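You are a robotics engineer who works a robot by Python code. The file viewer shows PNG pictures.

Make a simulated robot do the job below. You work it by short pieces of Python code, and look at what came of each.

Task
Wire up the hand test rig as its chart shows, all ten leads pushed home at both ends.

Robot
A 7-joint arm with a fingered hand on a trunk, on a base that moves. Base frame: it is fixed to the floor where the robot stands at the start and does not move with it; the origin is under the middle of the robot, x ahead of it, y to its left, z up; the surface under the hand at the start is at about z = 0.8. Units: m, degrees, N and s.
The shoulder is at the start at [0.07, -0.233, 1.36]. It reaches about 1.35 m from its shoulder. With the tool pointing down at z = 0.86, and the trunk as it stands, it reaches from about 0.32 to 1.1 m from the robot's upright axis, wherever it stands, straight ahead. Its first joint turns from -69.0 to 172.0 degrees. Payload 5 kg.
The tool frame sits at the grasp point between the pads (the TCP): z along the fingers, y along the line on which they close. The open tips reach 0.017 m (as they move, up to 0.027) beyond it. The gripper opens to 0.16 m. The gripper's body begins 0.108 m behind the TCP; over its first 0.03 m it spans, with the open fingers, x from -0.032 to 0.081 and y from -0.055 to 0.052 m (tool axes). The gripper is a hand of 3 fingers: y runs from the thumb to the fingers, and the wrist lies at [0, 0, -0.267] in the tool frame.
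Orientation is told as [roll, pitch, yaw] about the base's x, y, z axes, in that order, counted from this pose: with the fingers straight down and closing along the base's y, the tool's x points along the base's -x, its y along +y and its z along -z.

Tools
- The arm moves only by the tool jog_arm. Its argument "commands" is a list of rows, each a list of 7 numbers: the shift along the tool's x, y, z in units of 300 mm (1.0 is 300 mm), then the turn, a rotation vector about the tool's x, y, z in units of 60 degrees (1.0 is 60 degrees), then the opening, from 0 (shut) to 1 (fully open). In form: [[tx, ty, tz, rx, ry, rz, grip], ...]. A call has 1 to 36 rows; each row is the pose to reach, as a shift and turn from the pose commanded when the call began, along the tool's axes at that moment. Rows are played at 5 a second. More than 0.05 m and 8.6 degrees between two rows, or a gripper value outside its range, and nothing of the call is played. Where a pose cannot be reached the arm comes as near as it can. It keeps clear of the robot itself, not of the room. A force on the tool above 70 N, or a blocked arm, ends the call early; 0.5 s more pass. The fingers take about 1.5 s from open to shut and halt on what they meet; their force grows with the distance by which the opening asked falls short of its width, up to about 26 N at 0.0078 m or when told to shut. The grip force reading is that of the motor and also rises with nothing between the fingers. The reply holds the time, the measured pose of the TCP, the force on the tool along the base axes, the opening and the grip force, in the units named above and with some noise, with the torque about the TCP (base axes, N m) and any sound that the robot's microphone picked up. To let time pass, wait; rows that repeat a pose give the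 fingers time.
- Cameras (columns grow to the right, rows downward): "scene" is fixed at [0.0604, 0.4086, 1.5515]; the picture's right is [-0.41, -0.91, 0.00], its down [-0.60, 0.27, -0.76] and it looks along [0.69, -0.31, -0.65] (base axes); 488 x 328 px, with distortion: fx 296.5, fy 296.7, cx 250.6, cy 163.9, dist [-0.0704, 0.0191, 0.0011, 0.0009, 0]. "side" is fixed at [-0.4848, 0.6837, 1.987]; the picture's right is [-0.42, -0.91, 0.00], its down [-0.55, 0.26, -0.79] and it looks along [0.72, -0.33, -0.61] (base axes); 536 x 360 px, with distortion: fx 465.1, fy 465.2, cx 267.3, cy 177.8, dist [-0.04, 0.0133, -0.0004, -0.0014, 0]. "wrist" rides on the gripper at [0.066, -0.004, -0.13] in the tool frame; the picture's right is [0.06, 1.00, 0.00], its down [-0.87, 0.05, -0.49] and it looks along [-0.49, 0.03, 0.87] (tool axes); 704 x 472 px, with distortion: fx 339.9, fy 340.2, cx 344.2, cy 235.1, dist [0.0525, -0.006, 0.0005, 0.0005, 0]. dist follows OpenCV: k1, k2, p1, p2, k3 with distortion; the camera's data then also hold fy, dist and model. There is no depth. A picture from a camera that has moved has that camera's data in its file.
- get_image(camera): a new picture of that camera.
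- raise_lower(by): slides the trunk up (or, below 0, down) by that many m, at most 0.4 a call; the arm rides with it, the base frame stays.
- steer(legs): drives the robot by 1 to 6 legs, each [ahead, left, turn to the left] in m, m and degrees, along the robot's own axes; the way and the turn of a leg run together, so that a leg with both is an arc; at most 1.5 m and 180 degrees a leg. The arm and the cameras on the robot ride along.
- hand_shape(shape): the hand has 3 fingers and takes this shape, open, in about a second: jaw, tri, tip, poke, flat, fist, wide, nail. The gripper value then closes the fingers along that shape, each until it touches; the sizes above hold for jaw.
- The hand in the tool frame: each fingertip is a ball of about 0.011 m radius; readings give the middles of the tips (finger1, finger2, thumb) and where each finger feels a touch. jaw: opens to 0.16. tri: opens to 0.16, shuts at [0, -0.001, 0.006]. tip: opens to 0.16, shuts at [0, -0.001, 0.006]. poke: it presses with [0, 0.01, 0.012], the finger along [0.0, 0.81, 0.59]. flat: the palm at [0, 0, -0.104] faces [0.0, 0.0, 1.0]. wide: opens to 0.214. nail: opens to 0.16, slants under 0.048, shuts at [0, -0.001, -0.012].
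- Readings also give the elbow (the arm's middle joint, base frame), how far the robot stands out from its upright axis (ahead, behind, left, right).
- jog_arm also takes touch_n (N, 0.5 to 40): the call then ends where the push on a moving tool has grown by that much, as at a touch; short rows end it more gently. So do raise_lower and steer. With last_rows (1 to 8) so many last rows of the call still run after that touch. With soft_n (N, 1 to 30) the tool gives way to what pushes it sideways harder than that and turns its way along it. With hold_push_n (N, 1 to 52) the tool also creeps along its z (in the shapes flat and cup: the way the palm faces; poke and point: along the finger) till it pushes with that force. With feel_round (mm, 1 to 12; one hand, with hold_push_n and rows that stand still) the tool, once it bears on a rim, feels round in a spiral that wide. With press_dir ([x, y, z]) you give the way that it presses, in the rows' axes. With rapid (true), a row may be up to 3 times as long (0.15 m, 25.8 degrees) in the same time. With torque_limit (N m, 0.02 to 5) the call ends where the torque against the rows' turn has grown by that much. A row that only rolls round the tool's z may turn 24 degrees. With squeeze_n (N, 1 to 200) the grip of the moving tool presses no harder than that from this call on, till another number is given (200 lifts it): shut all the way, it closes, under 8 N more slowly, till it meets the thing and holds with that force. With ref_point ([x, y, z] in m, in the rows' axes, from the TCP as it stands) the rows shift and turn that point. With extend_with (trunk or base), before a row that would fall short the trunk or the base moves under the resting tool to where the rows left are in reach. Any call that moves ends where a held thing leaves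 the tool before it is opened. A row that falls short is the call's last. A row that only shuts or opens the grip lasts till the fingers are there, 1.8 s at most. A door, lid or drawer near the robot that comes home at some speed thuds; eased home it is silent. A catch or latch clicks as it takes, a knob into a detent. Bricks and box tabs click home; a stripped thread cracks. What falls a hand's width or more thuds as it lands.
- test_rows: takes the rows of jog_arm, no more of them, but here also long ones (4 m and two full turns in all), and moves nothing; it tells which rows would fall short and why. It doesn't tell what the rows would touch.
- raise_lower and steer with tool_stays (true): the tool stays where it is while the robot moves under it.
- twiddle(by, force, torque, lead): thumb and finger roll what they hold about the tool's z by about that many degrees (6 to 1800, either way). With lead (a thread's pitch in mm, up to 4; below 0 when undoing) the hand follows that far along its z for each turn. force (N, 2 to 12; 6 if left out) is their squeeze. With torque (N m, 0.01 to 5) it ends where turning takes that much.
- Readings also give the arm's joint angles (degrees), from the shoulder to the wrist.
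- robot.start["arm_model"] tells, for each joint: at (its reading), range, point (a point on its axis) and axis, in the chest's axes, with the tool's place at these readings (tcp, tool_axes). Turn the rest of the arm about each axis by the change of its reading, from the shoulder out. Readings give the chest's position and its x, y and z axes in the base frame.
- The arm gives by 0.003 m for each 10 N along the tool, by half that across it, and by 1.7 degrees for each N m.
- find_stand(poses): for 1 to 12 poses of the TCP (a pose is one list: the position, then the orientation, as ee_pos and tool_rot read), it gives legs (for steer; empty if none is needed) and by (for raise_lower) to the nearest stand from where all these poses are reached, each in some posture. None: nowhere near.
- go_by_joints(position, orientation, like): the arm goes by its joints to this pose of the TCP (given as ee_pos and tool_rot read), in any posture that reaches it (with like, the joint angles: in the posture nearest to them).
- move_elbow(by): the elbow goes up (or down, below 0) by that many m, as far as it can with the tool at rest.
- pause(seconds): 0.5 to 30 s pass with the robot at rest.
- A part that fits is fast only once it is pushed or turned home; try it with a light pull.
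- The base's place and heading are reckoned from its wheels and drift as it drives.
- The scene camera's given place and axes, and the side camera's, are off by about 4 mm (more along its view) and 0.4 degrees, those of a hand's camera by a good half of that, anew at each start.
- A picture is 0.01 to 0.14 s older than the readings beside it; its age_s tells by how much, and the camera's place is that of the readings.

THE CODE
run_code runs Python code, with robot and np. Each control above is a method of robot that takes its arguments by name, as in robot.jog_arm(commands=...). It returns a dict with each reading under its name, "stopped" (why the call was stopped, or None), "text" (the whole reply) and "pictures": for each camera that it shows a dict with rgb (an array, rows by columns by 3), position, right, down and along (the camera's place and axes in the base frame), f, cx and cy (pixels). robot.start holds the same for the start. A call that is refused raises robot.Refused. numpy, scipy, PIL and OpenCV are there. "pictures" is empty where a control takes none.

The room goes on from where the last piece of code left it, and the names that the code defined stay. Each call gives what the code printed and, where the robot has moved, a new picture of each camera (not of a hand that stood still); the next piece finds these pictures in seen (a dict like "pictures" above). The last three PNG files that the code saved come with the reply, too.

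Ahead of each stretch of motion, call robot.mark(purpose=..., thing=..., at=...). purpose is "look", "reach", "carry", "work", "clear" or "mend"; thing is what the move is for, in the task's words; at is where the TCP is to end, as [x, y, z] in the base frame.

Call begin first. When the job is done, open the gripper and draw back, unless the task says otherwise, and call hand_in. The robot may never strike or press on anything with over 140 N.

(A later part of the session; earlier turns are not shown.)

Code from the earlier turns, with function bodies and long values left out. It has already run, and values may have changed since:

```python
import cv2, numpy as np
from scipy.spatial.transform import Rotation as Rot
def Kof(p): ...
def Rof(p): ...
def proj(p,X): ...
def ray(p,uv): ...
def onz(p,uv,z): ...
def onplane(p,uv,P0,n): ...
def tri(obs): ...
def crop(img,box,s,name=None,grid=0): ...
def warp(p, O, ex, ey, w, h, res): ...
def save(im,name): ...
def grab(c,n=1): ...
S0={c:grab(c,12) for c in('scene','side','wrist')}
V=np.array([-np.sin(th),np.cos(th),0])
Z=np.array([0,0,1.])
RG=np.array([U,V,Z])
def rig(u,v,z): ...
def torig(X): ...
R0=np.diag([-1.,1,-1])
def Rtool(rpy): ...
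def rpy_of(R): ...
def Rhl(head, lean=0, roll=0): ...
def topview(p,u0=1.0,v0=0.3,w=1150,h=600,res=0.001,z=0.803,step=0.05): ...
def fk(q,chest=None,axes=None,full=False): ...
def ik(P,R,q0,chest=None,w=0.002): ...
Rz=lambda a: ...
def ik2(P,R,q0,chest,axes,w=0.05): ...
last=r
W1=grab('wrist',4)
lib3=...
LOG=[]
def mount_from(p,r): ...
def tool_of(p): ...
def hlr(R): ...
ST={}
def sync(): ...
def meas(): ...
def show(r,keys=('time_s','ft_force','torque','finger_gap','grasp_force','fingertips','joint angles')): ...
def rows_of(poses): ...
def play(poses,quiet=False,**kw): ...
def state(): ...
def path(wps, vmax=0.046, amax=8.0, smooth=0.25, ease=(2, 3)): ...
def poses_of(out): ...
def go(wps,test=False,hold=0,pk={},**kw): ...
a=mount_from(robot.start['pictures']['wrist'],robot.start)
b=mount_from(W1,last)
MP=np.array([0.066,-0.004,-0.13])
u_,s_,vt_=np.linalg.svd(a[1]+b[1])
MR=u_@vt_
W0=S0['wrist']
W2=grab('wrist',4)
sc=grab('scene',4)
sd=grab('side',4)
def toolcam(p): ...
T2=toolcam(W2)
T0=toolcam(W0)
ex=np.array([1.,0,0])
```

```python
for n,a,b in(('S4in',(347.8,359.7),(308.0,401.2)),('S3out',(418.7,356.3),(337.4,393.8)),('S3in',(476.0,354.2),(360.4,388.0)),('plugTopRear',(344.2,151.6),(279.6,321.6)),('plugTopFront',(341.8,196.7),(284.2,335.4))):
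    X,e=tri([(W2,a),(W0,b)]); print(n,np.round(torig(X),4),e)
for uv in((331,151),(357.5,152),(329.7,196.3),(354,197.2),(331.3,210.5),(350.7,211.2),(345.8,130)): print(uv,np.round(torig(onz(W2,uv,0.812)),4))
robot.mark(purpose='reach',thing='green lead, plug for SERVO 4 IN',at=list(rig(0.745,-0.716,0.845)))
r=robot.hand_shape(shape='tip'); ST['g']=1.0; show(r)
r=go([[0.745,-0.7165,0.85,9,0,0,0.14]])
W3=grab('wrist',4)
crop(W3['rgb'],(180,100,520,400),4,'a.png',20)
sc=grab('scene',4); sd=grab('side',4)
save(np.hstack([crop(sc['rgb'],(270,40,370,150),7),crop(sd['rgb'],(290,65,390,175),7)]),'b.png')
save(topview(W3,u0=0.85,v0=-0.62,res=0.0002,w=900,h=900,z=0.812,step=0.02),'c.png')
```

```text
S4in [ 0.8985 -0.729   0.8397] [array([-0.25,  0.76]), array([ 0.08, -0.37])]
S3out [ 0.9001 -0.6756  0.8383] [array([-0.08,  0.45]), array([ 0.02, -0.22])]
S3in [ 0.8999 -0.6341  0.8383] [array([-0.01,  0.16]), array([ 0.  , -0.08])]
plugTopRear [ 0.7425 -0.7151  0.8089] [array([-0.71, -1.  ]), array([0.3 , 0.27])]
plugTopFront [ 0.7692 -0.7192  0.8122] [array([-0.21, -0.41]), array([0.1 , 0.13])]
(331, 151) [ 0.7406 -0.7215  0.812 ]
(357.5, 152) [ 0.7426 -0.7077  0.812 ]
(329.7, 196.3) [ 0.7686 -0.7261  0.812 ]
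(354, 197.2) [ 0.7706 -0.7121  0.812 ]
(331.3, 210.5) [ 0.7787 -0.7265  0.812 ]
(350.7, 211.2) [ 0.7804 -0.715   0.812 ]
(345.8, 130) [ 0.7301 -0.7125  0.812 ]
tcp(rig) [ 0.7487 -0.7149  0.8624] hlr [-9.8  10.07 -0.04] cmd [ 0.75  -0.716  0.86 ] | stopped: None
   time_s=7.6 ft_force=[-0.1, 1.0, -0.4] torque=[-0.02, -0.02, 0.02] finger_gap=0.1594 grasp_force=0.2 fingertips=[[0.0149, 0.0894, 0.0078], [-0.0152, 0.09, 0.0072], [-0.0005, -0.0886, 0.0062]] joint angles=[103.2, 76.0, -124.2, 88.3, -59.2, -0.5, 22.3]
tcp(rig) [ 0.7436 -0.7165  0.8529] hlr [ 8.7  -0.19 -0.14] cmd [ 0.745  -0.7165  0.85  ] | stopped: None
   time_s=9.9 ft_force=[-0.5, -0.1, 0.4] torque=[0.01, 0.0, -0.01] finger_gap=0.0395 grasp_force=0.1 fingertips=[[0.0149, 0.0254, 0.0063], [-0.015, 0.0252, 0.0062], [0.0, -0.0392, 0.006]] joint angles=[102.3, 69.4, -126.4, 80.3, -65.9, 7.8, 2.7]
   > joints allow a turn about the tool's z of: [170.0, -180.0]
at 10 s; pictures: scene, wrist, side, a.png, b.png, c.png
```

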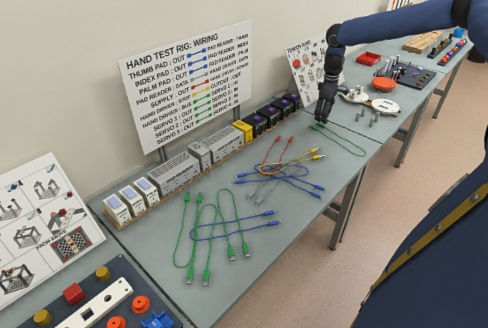

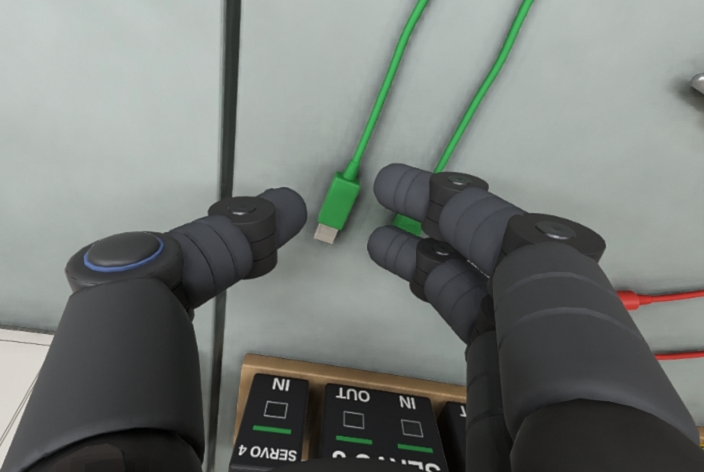

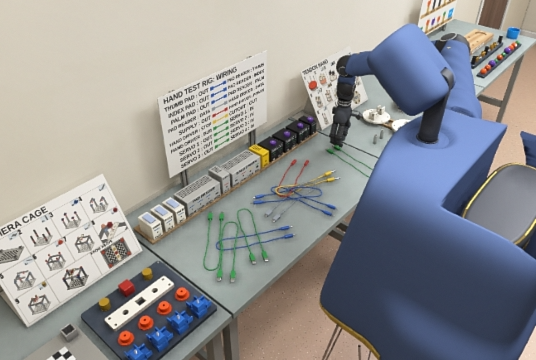

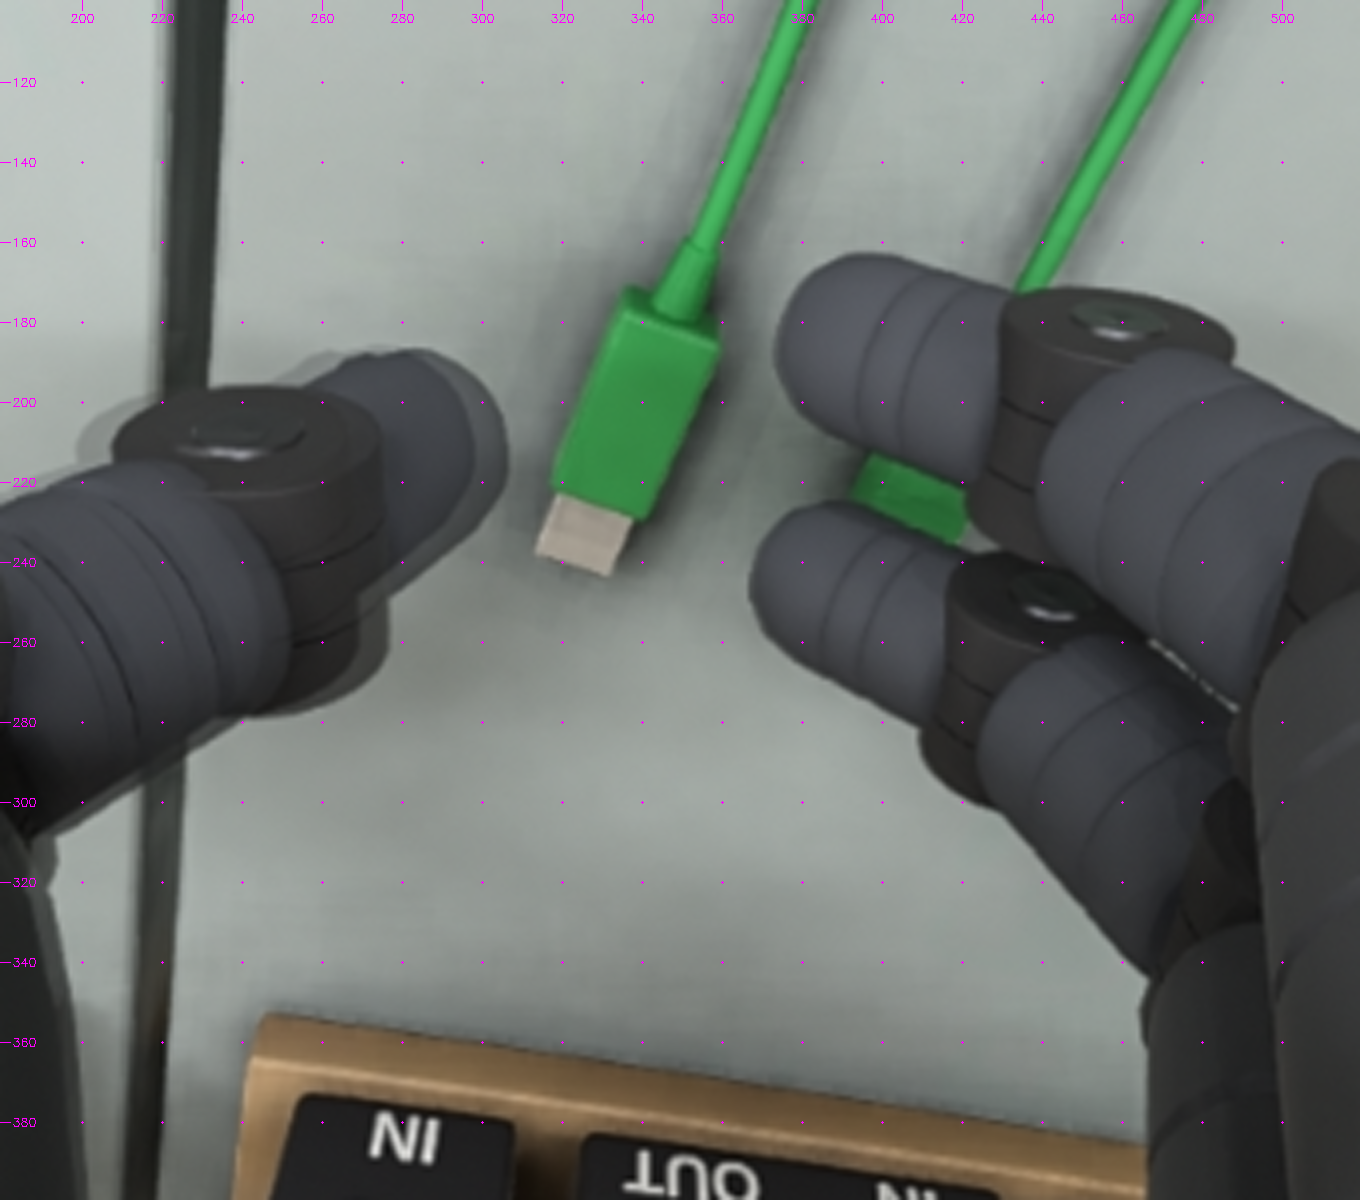

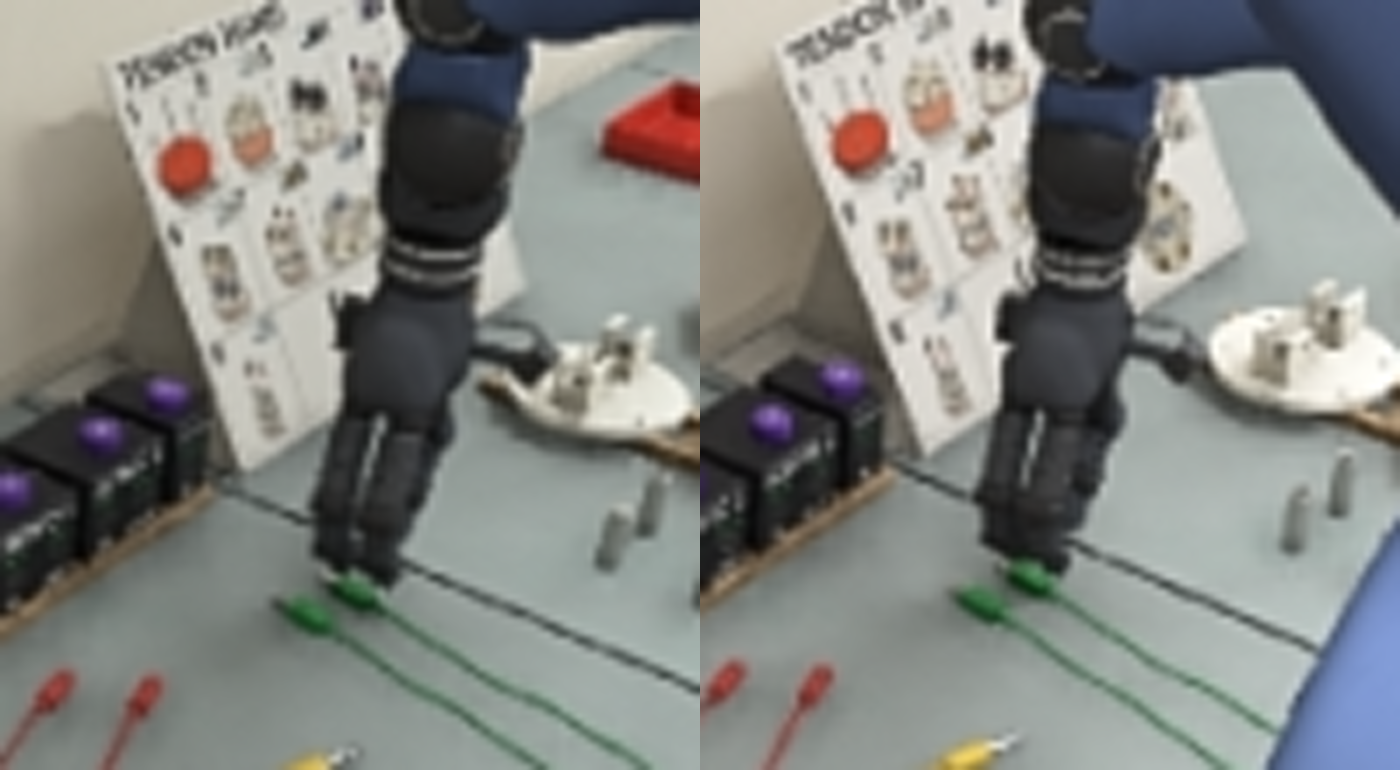

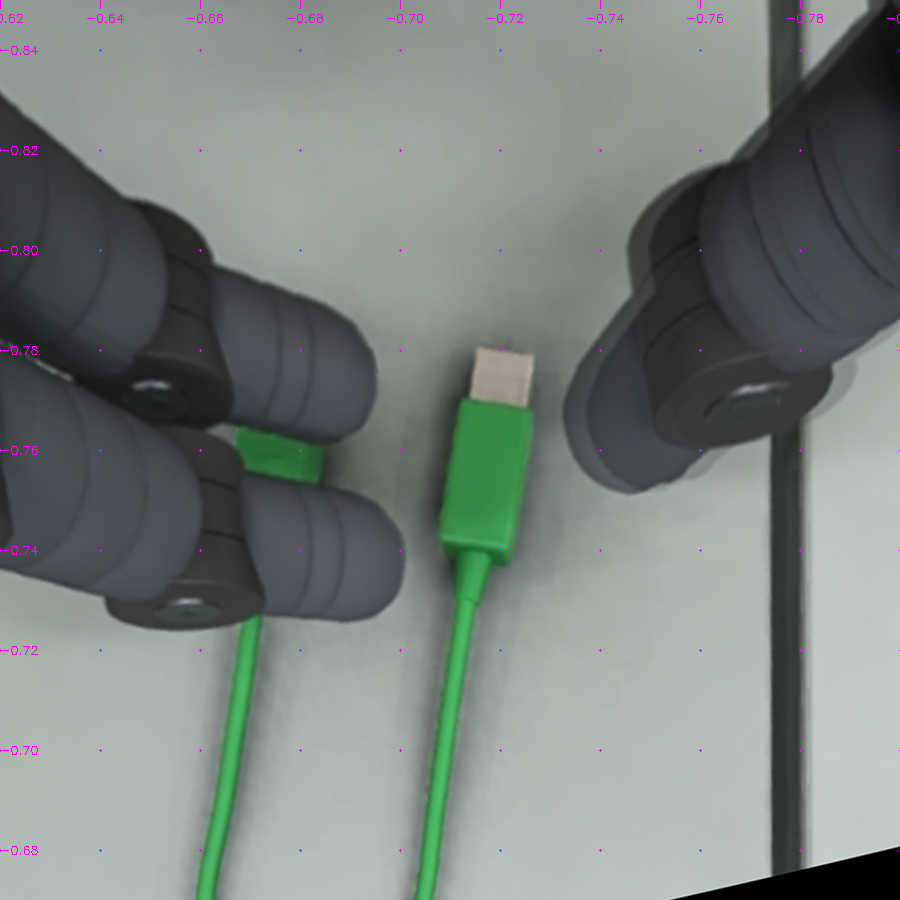

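```python
W3=grab('wrist',4)
VIEWS=[W2,W3]
for n,a,b in(('plugTopFront',(341.8,196.7),(329.3,226.0)),('nose tip top',(341.0,211.0),(322.6,240.8)),('S4in',(347.8,359.7),(275.8,409.0))):
    X,e=tri([(W2,a),(W3,b)]); print(n,np.round(torig(X),4),e)
def grasp_pose(B,head,psi,sm):
    # B: body front (u,v); sm: distance of the pinch's middle behind it
    h=np.radians(head); f=np.array([np.cos(h),np.sin(h)])
    M=np.array(B[:2])-sm*f
    t=np.radians(head+psi); tx=-np.array([np.cos(t),np.sin(t)]); ty=np.array([-np.sin(t),np.cos(t)])
    return M+0.0075*tx+0.0005*ty, head+psi
G,h=grasp_pose((0.770,-0.7192),-9.1,18,0.016); print(G,h)
off=torig(ST['P'])-torig(meas()[0]); print(off)
robot.mark(purpose='reach',thing='green lead, plug for SERVO 4 IN',at=list(rig(*G,0.817)))
Gc=G+off[:2]
r=go([[*Gc,0.835,h,0,0,0.12],[*Gc,0.810,h,0,0,0.12]],pk=dict(vmax=0.005,ease=(0,0)),touch_n=2.5)
W4=grab('wrist',4)
crop(W4['rgb'],(220,100,480,340),5,'a.png',20)
```

```text
plugTopFront [ 0.7691 -0.7191  0.8127] [array([-0.01, -0.01]), array([0.01, 0.02])]
nose tip top [ 0.7807 -0.7209  0.8105] [array([0.01, 0.01]), array([-0.01, -0.02])]
S4in [ 0.8999 -0.729   0.8382] [array([-0.03, -0.05]), array([0.02, 0.07])]
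[ 0.74671432 -0.71733582] 8.9
[ 0.00142517 -0.00042427 -0.00286327]
tcp(rig) [ 0.7474 -0.7174  0.8185] hlr [ 8.81 -0.22 -0.09] cmd [ 0.7474 -0.7174  0.8185] | stopped: stopped in row 9: the force on the tool changed by as much as was asked; the commanded pose now lies on the row's line, as far along as the tool got
   time_s=12.6 ft_force=[0.4, 0.1, 1.4] torque=[0.01, 0.02, -0.03] finger_gap=0.0205 grasp_force=0.1 fingertips=[[0.0151, 0.0203, 0.0057], [-0.0154, 0.0199, 0.0057], [-0.0002, -0.0215, 0.0056]] joint angles=[98.4, 68.1, -126.0, 78.3, -62.8, 8.0, 2.7]
   > touch: [[0.014, 0.0178, 0.0185], -, -]
   > joints allow a turn about the tool's z of: [170.0, -180.0]
   > stopped in row 9: the force on the tool changed by as much as was asked; the commanded pose now lies on the row's line, as far along as the tool got
at 13 s; pictures: scene, wrist, side, a.png
```

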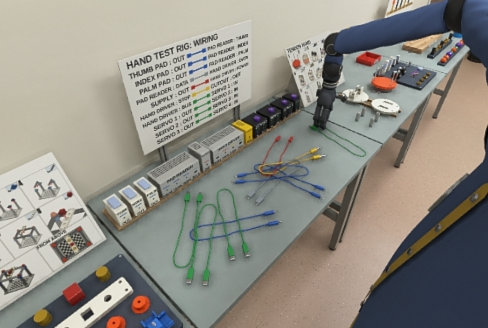

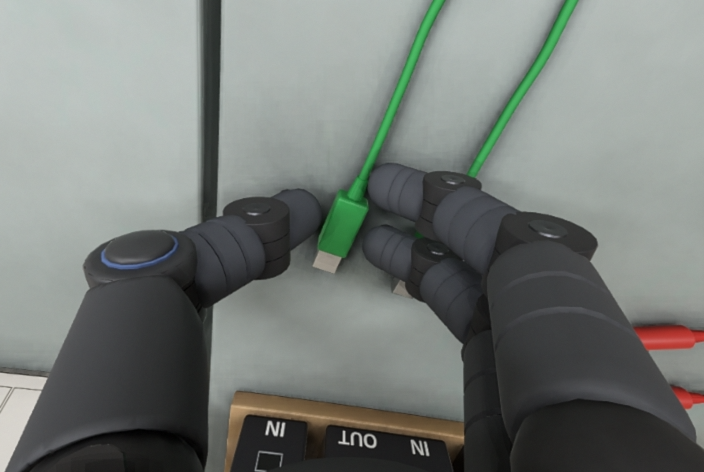

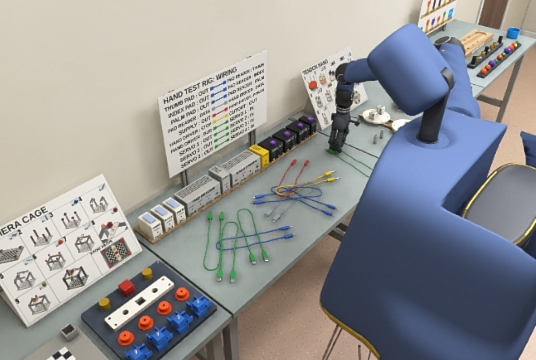

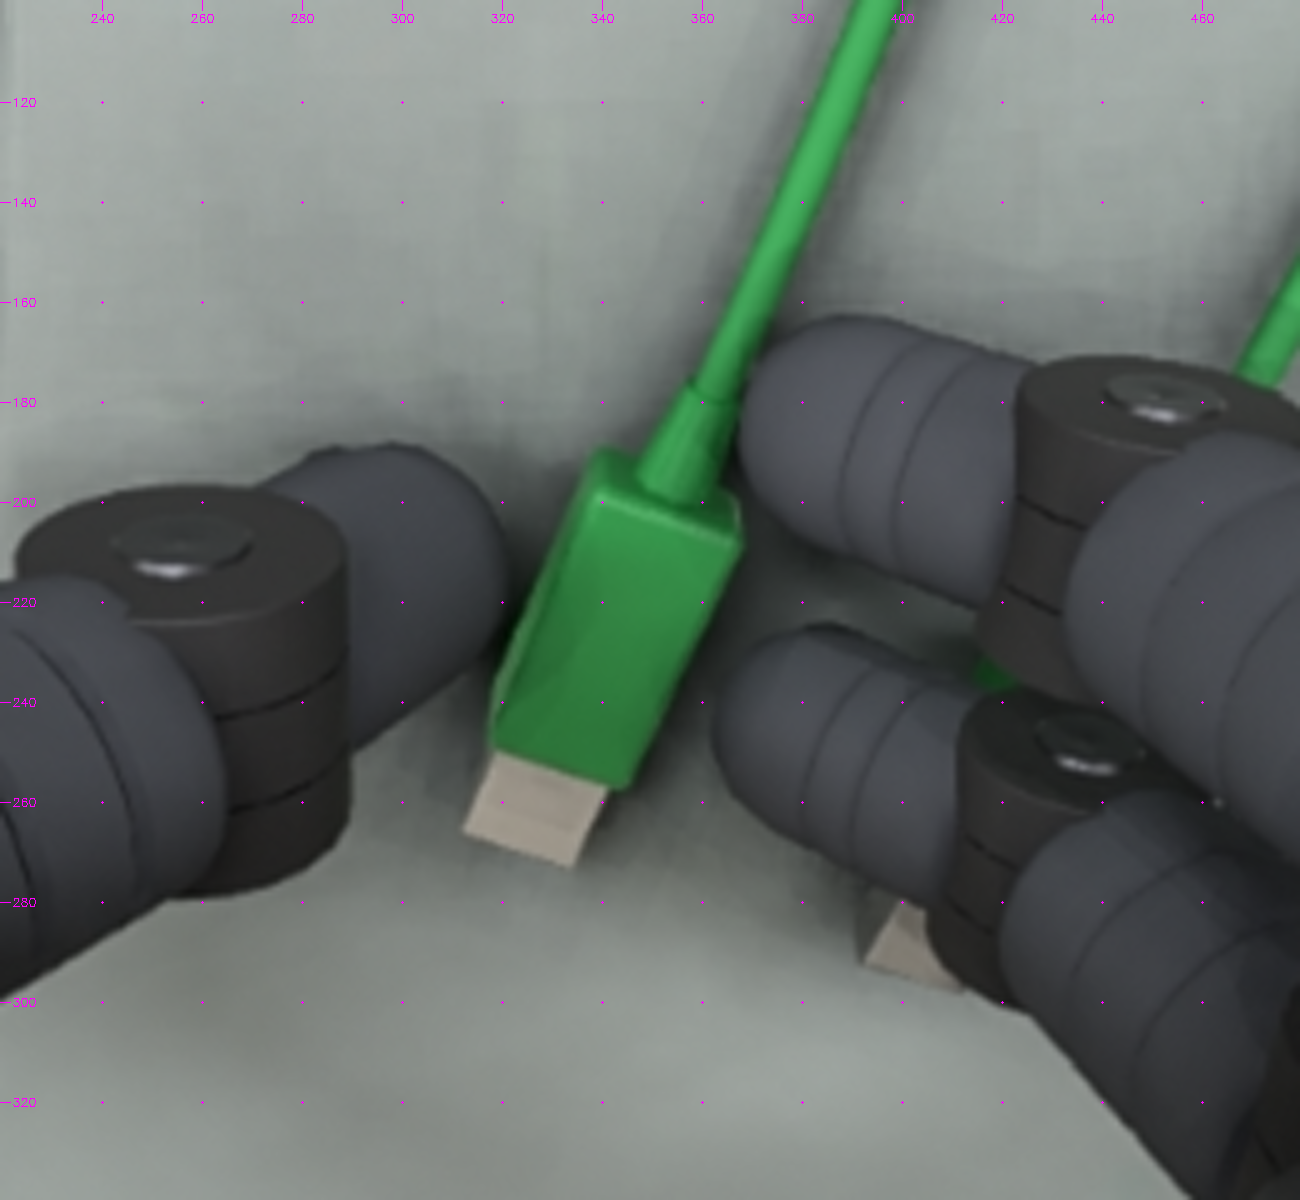

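```python
VIEWS.append(W4)
robot.mark(purpose='reach',thing='green lead, plug for SERVO 4 IN',at=list(ST['P']))
r=play([(ST['P'],ST['R'],0.0)]*2,squeeze_n=15,hold_push_n=3)
W5=grab('wrist',4)
crop(W5['rgb'],(220,100,480,340),5,'a.png',20)
```

```text
tcp(rig) [ 0.7467 -0.7174  0.8185] hlr [ 8.82 -0.12 -0.16] cmd [ 0.7466 -0.7175  0.8185] | stopped: None
   time_s=13.9 ft_force=[-0.3, -0.7, 3.6] torque=[-0.02, 0.05, 0.02] finger_gap=0.0071 grasp_force=15.0 fingertips=[[0.015, 0.0126, 0.0059], [-0.0158, 0.0149, 0.0066], [-0.0004, -0.016, 0.005]] joint angles=[98.4, 68.1, -125.9, 78.3, -62.8, 8.1, 2.8]
   > mean force: [-0.59, -0.07, 3.62]
   > touch: [[0.015, 0.0051, 0.0115], [-0.0143, 0.0069, 0.0061], [-0.0016, -0.0067, 0.0072]]
   > joints allow a turn about the tool's z of: [170.0, -180.0]
at 15 s; pictures: scene, wrist, side, a.png
```

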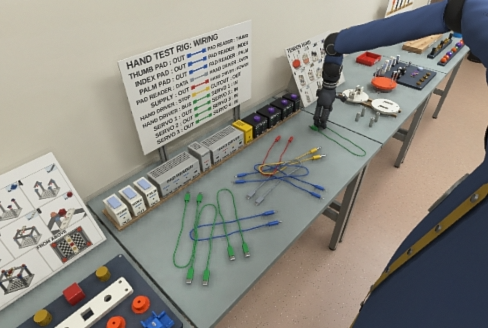

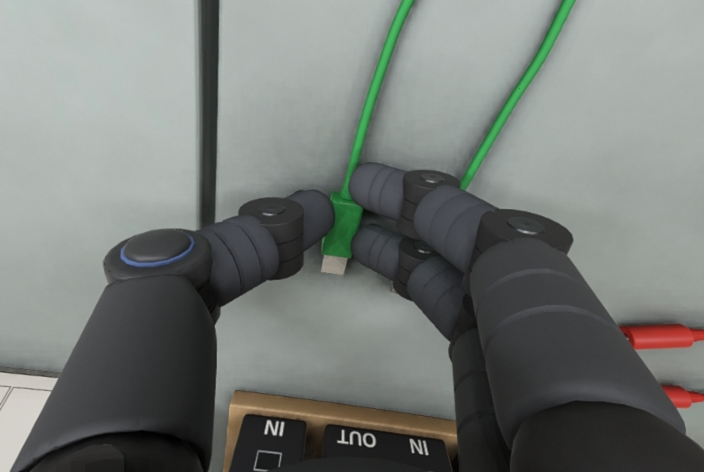

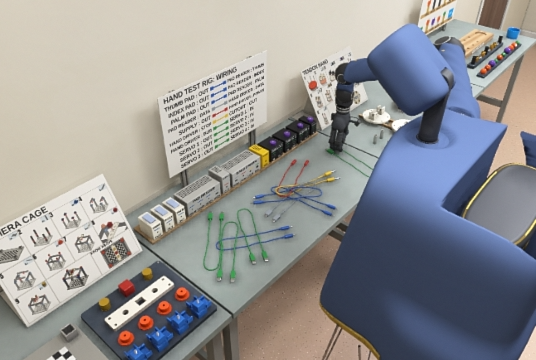

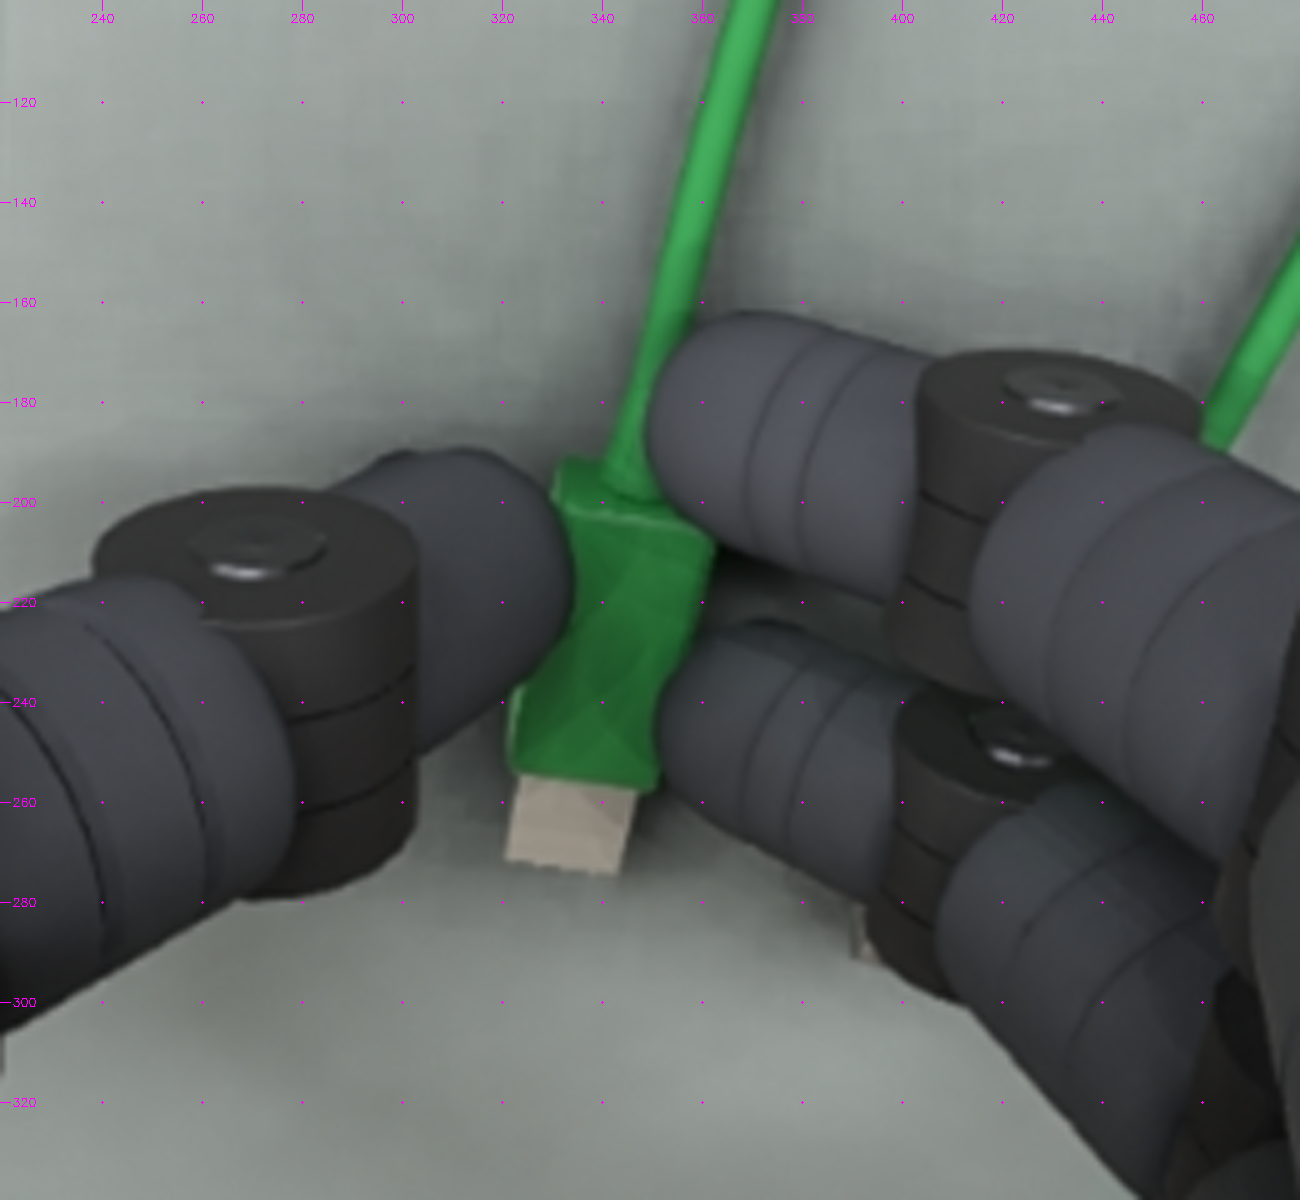

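```python
lib4=r'''
from scipy.spatial import ConvexHull
from scipy.ndimage import map_coordinates, gaussian_filter
from scipy.optimize import least_squares
DIM={'green':dict(k='box',L=0.028,W=0.014,H=0.0126,nL=0.012,nW=0.0117,nH=0.008,rL=0.012,r0=0.0036,r1=0.0026),
     'grey':dict(k='box',L=0.030,W=0.020,H=0.0105,nL=0.010,nW=0.014,nH=0.0045,rL=0.012,r0=0.0034,r1=0.0024),
     'blue':dict(k='cyl',L=0.028,W=0.012,nL=0.014,nW=0.0035,rL=0.012,r0=0.0036,r1=0.0026),
     'red':dict(k='cyl',L=0.028,W=0.012,nL=0.0095,nW=0.0055,rL=0.012,r0=0.0036,r1=0.0026),
     'yellow':dict(k='cyl',L=0.030,W=0.015,nL=0.030,nW=0.00635,rL=0.012,r0=0.0036,r1=0.0026)}
def _box(x0,x1,w,h,b=0.0):
    if b==0: return np.array([[x,y,z] for x in(x0,x1) for y in(-w/2,w/2) for z in(-h/2,h/2)])
    out=[]
    for sx,x in((1,x0),(-1,x1)):
        for sy in(-1,1):
            for sz in(-1,1):
                out+=[[x,sy*(w/2-b),sz*(h/2-b)],[x+sx*b,sy*w/2,sz*(h/2-b)],[x+sx*b,sy*(w/2-b),sz*h/2]]
    return np.array(out)
def _cyl(x0,x1,r0,r1,n=24):
    a=np.arange(n)*2*np.pi/n
    return np.r_[np.c_[np.full(n,x0),r0*np.cos(a),r0*np.sin(a)],np.c_[np.full(n,x1),r1*np.cos(a),r1*np.sin(a)]]
def parts_of(d):
    if d['k']=='box': b=_box(-d['L'],0,d['W'],d['H'],d.get('b',0.0005)); n=_box(0,d['nL'],d['nW'],d['nH'])
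    else: b=_cyl(-d['L'],0,d['W']/2,d['W']/2); n=_cyl(0,d['nL'],d['nW']/2,d['nW']/2)
    return [b,n,_cyl(-d['L']-d['rL'],-d['L'],d['r1'],d['r0'],16)]
def Rplug(a): return RG.T@Rot.from_euler('xyz',[a[2],-a[1],a[0]],degrees=True).as_matrix()  # head, pitch (nose up +), roll
def pose_w(x): return rig(*x[:3]),Rplug(x[3:6])
def pose_x(P,R):
    a=Rot.from_matrix(RG@R).as_euler('xyz',degrees=True); return np.r_[torig(P),a[2],-a[1],a[0]]
def finger_caps(p,tips):
    P,R=tool_of(p); caps=[]
    for i,t in enumerate(tips):
        t=np.array([(0.015,-0.015,0)[i],t[1],0.0058]); s=np.sign(t[1])
        d=t+np.array([0,s*0.012,-0.0225]); pp=d+np.array([0,s*0.017,-0.036])
        caps+=[(P+R@t,P+R@d,0.0125),(P+R@d,P+R@pp,0.0155)]
    return caps
def _hidden(C,X,eq):
    d=X-C; t0=np.zeros(len(X)); t1=np.full(len(X),1.0)-0.0006/np.linalg.norm(d,axis=1)
    for e in eq:
        a=d@e[:3]; b=C@e[:3]+e[3]+0.0001
        with np.errstate(divide='ignore',invalid='ignore'): t=-b/a
        t0=np.where(a<0,np.maximum(t0,t),t0); t1=np.where(a>0,np.minimum(t1,t),t1)
    return t0<t1
def _caphid(C,X,caps):
    hid=np.zeros(len(X),bool); d=X-C; L=np.linalg.norm(d,axis=1); d=d/L[:,None]
    for a,b,r in caps:
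        for t in np.linspace(0,1,6):
            c=a+(b-a)*t; s=np.minimum(d@(c-C),L+0.002); hid|=np.linalg.norm(C+d*s[:,None]-c,axis=1)<r
    return hid
def samples(p,P,R,d,caps=(),use=(0,1,2),step=1.5,extra=None):
    parts=parts_of(d); Wp=[q@R.T+P for q in parts]; C=np.array(p['position']); out=[]
    uvs=[proj(p,w) for w in Wp]; hulls=[ConvexHull(u).vertices for u in uvs]; eqs=[np.unique(np.round(ConvexHull(w).equations,7),axis=0) for w in Wp]
    for k in use:
        h=hulls[k]; S=[]
        for i,j in zip(h,np.roll(h,-1)):
            e=uvs[k][j]-uvs[k][i]; L=np.linalg.norm(e)
            if L<0.5: continue
            n=np.array([e[1],-e[0]])/L; m=max(1,int(L/step)); ts=(np.arange(m)+.5)/m
            if L>5: ts=ts[(ts*L>1.2)&((1-ts)*L>1.2)]
            S+=[(k,i,j,t,n[0],n[1]) for t in ts]
        S=np.array(S); I=S[:,1].astype(int); J=S[:,2].astype(int)
        X=Wp[k][I]*(1-S[:,3:4])+Wp[k][J]*S[:,3:4]; ok=~_caphid(C,X,caps); uv=proj(p,X)
        for m in range(3):
            if m==k: continue
            ok&=~_hidden(C,X,eqs[m])
            if (k,m)!=(0,1):
                poly=uvs[m][hulls[m]].astype(np.float32)
                ok&=np.array([cv2.pointPolygonTest(poly,(float(a),float(b)),True)<-1.0 for a,b in uv])
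        ok&=(uv[:,0]>6)&(uv[:,0]<697)&(uv[:,1]>6)&(uv[:,1]<465)
        if extra is not None: ok&=extra(X)
        out.append(S[ok])
    return np.vstack(out)
def sample_pts(S,P,R,d):
    parts=parts_of(d); X=np.zeros((len(S),3))
    for k in range(3):
        m=S[:,0]==k; s=S[m]; X[m]=parts[k][s[:,1].astype(int)]*(1-s[:,3:4])+parts[k][s[:,2].astype(int)]*s[:,3:4]
    return X@R.T+P
def feat(p):
    if 'F' not in p:
        lab=cv2.cvtColor((np.asarray(p['rgb'],np.float32)/255).clip(0,1),cv2.COLOR_RGB2Lab)
        p['F']=gaussian_filter(lab,(0.5,0.5,0))
    return p['F']
def find_edges(p,S,uv,rng_,wl):
    F=feat(p); ts=np.arange(-rng_-0.5,rng_+0.51,0.25); N=S[:,4:6]
    Q=uv[:,None]+ts[None,:,None]*N[:,None]
    prof=np.stack([map_coordinates(F[...,c],[Q[...,1],Q[...,0]],order=3 if False else 1) for c in range(3)],-1)
    g=prof[:,4:]-prof[:,:-4]; tt=ts[2:-2]
    w=np.where(S[:,0]==1,1.0,wl)[:,None]
    G=np.sqrt((g[...,0]*w)**2+g[...,1]**2+g[...,2]**2)
    k=np.argmax(G*np.exp(-0.5*(tt/(rng_*0.9))**2),1); off=np.zeros(len(S)); mag=G[np.arange(len(S)),k]
    for i in range(len(S)):
        a=max(0,k[i]-4); b=min(len(tt),k[i]+5); ww=np.maximum(G[i,a:b]-0.5*mag[i],0)+1e-9; off[i]=(ww@tt[a:b])/ww.sum()
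    return uv+off[:,None]*N,np.clip(mag/8,0,1)
def fit_plug(views,col,x0,sig,caps=None,dims=(),rngs=(4,3,2,1.5,1.5),pivot=-0.017,use=(0,1,2),extra=None):
    # x0: [u,v,z,head,pitch,roll] of the body's front; sig: prior widths (for the pivot point and the angles)
    d=dict(DIM[col]); x0=np.array(x0,float); sig=np.array(sig,float); wl=1.0 if col=='grey' else 0.25
    P0,Rr=pose_w(x0); c0=torig(P0+Rr[:,0]*pivot); sc=np.r_[[1e-3]*3,[1.]*3]
    def unpack(y):
        a=x0[3:]+y[3:6]; R=Rplug(a); P=rig(*(c0+y[:3]*1e-3))-R[:,0]*pivot; dd=dict(d)
        for i,k in enumerate(dims): dd[k]=d[k]+y[6+i]*1e-3
        return P,R,dd
    y=np.zeros(6+len(dims))
    for rg in rngs:
        P,R,dd=unpack(y); obs=[]
        for i,p in enumerate(views):
            S=samples(p,P,R,dd,caps[i] if caps else (),use,extra=extra)
            T,w=find_edges(p,S,proj(p,sample_pts(S,P,R,dd)),rg,wl); obs.append((p,S,T,w))
        def f(y):
            P,R,dd=unpack(y); res=[]
            for p,S,T,w in obs:
                e=((proj(p,sample_pts(S,P,R,dd))-T)*S[:,4:6]).sum(1); c=max(0.4,rg*0.3)
                res.append(w*e/np.sqrt(np.sqrt(1+(e/c)**2))/(0.8*c/0.45))
            return np.r_[np.concatenate(res),y[:6]*sc/sig,y[6:]/2.0]
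        y=least_squares(f,y,diff_step=None,x_scale=1.0,max_nfev=15).x
    P,R,dd=unpack(y); e=np.concatenate([((proj(p,sample_pts(S,P,R,dd))-T)*S[:,4:6]).sum(1) for p,S,T,w in obs])
    return dict(x=np.r_[torig(P),x0[3:]+y[3:6]],P=P,R=R,d=dd,obs=obs,err=float(np.median(np.abs(e))),n=len(e),y=y)
def overlay(F,i=0,s=6,half=55,pts=(),ctr=None):
    p,S,T,w=F['obs'][i]; c=proj(p,F['P']-F['R'][:,0]*0.008) if ctr is None else ctr
    x0=int(np.clip(c[0]-half,0,704-2*half)); y0=int(np.clip(c[1]-half,0,472-2*half))
    im=crop(p['rgb'],(x0,y0,x0+2*half,y0+2*half),s).copy(); f=lambda uv:tuple(np.round((np.array(uv)-[x0,y0]+.5)*s-.5).astype(int).tolist())
    for uv in proj(p,sample_pts(S,F['P'],F['R'],F['d'])): cv2.circle(im,f(uv),1,(255,0,255),-1)
    for X in pts: cv2.circle(im,f(proj(p,X)),1,(0,255,255),-1)
    return im
def fx(x): return np.r_[np.round(x[:3],4),np.round(x[3:],1)].tolist()
'''
open('lib4.py','w').write(lib4); exec(lib4)
tips4=[[0,0.0203,0],[0,0.0203,0],[0,-0.0213,0]]
F=fit_plug([W2,W3,W4],'green',[0.7693,-0.7191,0.8064,-9.1,0,0],[.003,.003,.002,3,1,1],caps=[(),(),finger_caps(W4,tips4)],dims=('L','W','H','nL','nW','nH','rL','r0','r1'))
print(fx(F['x']),F['err'],F['n'],{k:(round(v*1000,2) if k!='k' else v) for k,v in F['d'].items()})
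tips5=[[0.015, 0.0126, 0.0059], [-0.0158, 0.0149, 0.0066], [-0.0004, -0.016, 0.005]]
DIM['green']=F['d']
x=F['x'].copy(); x[3]+=10; x[1]+=0.002
F5=fit_plug([W5],'green',x,[.003,.003,.0002,5,1,3],caps=[finger_caps(W5,tips5)]); print(fx(F5['x']),F5['err'],F5['n'])
save(np.hstack([overlay(F,0),overlay(F5)]),'a.png')
```

```text
[0.7693, -0.719, 0.807, -9.4, 0.1, 0.4] 0.09199124977368212 411 {'k': 'box', 'L': np.float64(28.3), 'W': np.float64(14.41), 'H': np.float64(11.54), 'nL': np.float64(10.98), 'nW': np.float64(11.32), 'nH': np.float64(8.36), 'rL': np.float64(10.51), 'r0': np.float64(3.99), 'r1': np.float64(2.46)}
[0.7694, -0.7163, 0.807, 1.5, 0.1, -0.4] 0.13803159505054247 82
at 15 s; pictures: a.png
```

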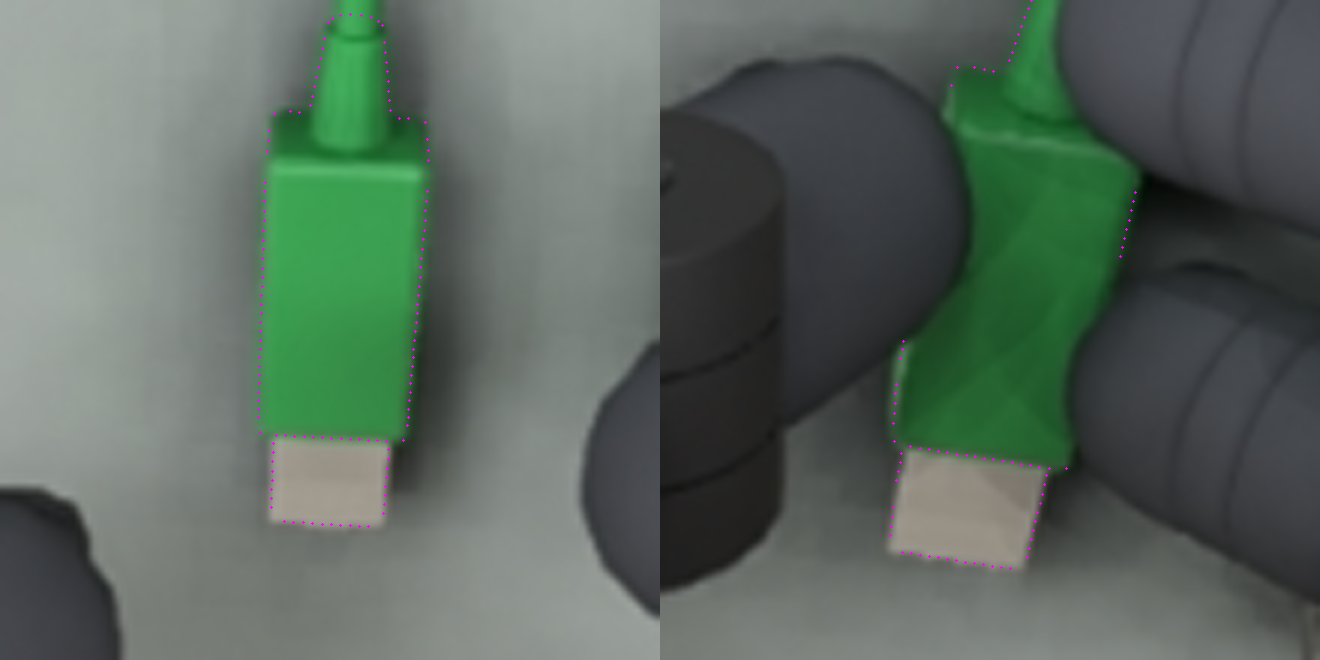

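```python
lib5=r'''
def faceview(p,v,z=0.838,uf=0.8999,w=0.06,h=0.04,res=0.0001,step=0.005):
    W=int(w/res);H=int(h/res); v0=v+w/2; z0=z+h/2
    im=warp(p,rig(uf,v0,z0),-V,-Z,W,H,res).copy()
    for vv in np.arange(np.floor(v0/step)*step,v0-w,-step):
        k=int(round((v0-vv)/res)); cv2.line(im,(k,0),(k,6),(255,0,255))
        if abs(round(vv/step))%2==0: cv2.putText(im,'%.3f'%vv,(k-20,18),0,0.38,(255,0,255),1)
        for zz in np.arange(np.floor(z0/step)*step,z0-h,-step): cv2.circle(im,(k,int(round((z0-zz)/res))),1,(255,0,255),-1)
    for zz in np.arange(np.floor(z0/step)*step,z0-h,-step):
        k=int(round((z0-zz)/res)); cv2.putText(im,'%.3f'%zz,(2,k+4),0,0.38,(255,0,255),1)
    return im
HELD={}
def set_held(F,p,col):
    P,R=tool_of(p); HELD.update(p=R.T@(F['P']-P),R=R.T@F['R'],col=col)
def held_x(P=None,R=None):
    if P is None: P,R=meas()
    return pose_x(P+R@HELD['p'],R@HELD['R'])
def tool_for(x):
    Pp,Rp=pose_w(np.array(x,float)); R=Rp@HELD['R'].T; return Pp-R@HELD['p'],R
def wp_for(x,g=0.0,dz=0):
    P,R=tool_for(x); a=hlr(R); a[0]+=360*np.round((x[3]-a[0])/360); return list(torig(P)+[0,0,dz])+list(a)+[g]
def tips(): return ST['r']['fingertips']
'''
open('lib5.py','w').write(lib5); exec(lib5)
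set_held(F5,W5,'green'); print(HELD)
for t in tips5: print('tip in plug frame',np.round(HELD['R'].T@(np.array(t)-HELD['p']),4))
robot.mark(purpose='carry',thing='green lead, plug for SERVO 4 IN',at=list(tool_for([0.884,-0.729,0.8382,0,0,0])[0]))
s=state()
r=go([[s[0]+0.004,s[1],s[2]+0.028,s[3],0,0,0],wp_for([0.85,-0.729,0.841,0,0,0]),wp_for([0.883,-0.729,0.8392,0,0,0])],pk=dict(vmax=0.025,ease=(2,3)))
W6=grab('wrist',4)
F6=fit_plug([W6],'green',held_x(),[.0007,.0007,.0005,3,3,3],caps=[finger_caps(W6,tips())]); print(fx(held_x()),fx(F6['x']),F6['err'],F6['n'])
save(np.hstack([overlay(F6),np.vstack([faceview(W6,-0.729,h=0.022),faceview(W3,-0.729,h=0.022),faceview(W2,-0.729,h=0.022)])[:660]]),'a.png')
```

```text
{'p': array([-0.02269562, -0.00240628,  0.01146712]), 'R': array([[-0.9919463 , -0.12661901,  0.00318819],
       [-0.1266027 ,  0.9919415 ,  0.00488105],
       [-0.00378053,  0.00443811, -0.99998301]]), 'col': 'green'}
tip in plug frame [-0.0393  0.0101  0.0058]
tip in plug frame [-0.009   0.0163  0.005 ]
tip in plug frame [-0.0204 -0.0163  0.0065]
tcp(rig) [ 0.8596 -0.7293  0.8516] hlr [ 7.54 -0.08  0.23] cmd [ 0.8602 -0.7295  0.8508] | stopped: None
   time_s=17.0 ft_force=[0.5, 0.0, -0.1] torque=[-0.01, 0.0, 0.03] finger_gap=0.0047 grasp_force=14.5 fingertips=[[0.0148, 0.0082, 0.0048], [-0.0155, 0.0122, 0.006], [-0.0006, -0.0101, 0.0023]] joint angles=[96.2, 56.4, -123.7, 58.9, -66.5, 17.2, -2.2]
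   > touch: [[0.0094, 0.0047, 0.0164], [-0.0113, 0.0083, 0.0162], [-0.0011, -0.0032, 0.0081]]
   > joints allow a turn about the tool's z of: [180.0, -180.0]
[0.8824, -0.7287, 0.8401, 0.3, 0.1, -0.0] [0.8821, -0.7291, 0.84, -1.4, 0.0, 0.3] 0.4985565383564704 43
Traceback (most recent call last):
  File "code16", line 33, in <module>
    save(np.hstack([overlay(F6),np.vstack([faceview(W6,-0.729,h=0.022),faceview(W3,-0.729,h=0.022),faceview(W2,-0.729,h=0.022)])[:660]]),'a.png')
         ~~~~~~~~~^^^^^^^^^^^^^^^^^^^^^^^^^^^^^^^^^^^^^^^^^^^^^^^^^^^^^^^^^^^^^^^^^^^^^^^^^^^^^^^^^^^^^^^^^^^^^^^^^^^^^^^^^^^^^^^^^^^^^^
ValueError: all the input array dimensions except for the concatenation axis must match exactly, but along dimension 0, the array at index 0 has size 660 and the array at index 1 has size 657
at 17 s; pictures: scene, wrist, side
```

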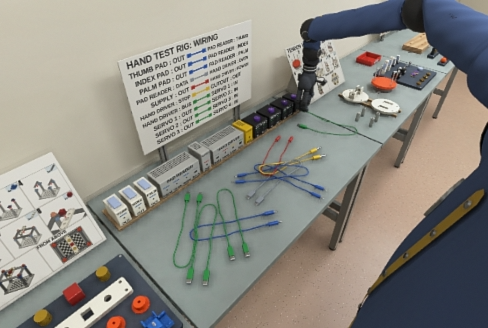

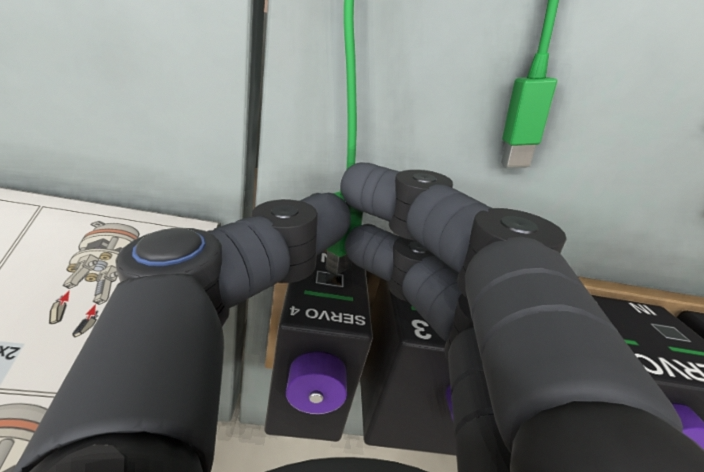

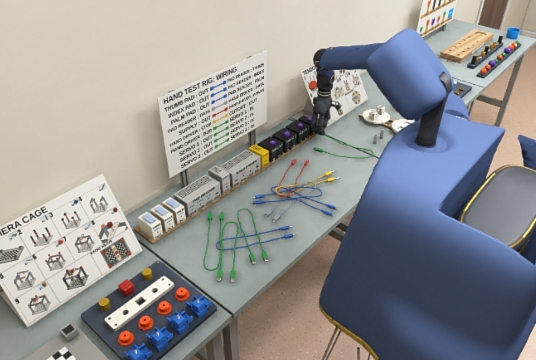

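```python
def mosaic(ims,name,cols=None):
    cols=cols or len(ims); rows=[ims[i:i+cols] for i in range(0,len(ims),cols)]; out=[]
    for rw in rows:
        H=max(i.shape[0] for i in rw); out.append(np.hstack([np.pad(i,((0,H-i.shape[0]),(0,4),(0,0))) for i in rw]))
    W=max(i.shape[1] for i in out); save(np.vstack([np.pad(i,((0,4),(0,W-i.shape[1]),(0,0))) for i in out]),name)
def gam(im,g=0.6): return (255*(np.clip(np.asarray(im,float),0,255)/255)**g)
W6=grab('wrist',8)
mosaic([crop(gam(W6['rgb']),(295,160,395,310),8,None,10),crop(gam(W5['rgb']),(295,160,395,310),8,None,10)],'a.png')
```

```text
at 17 s; pictures: a.png
```

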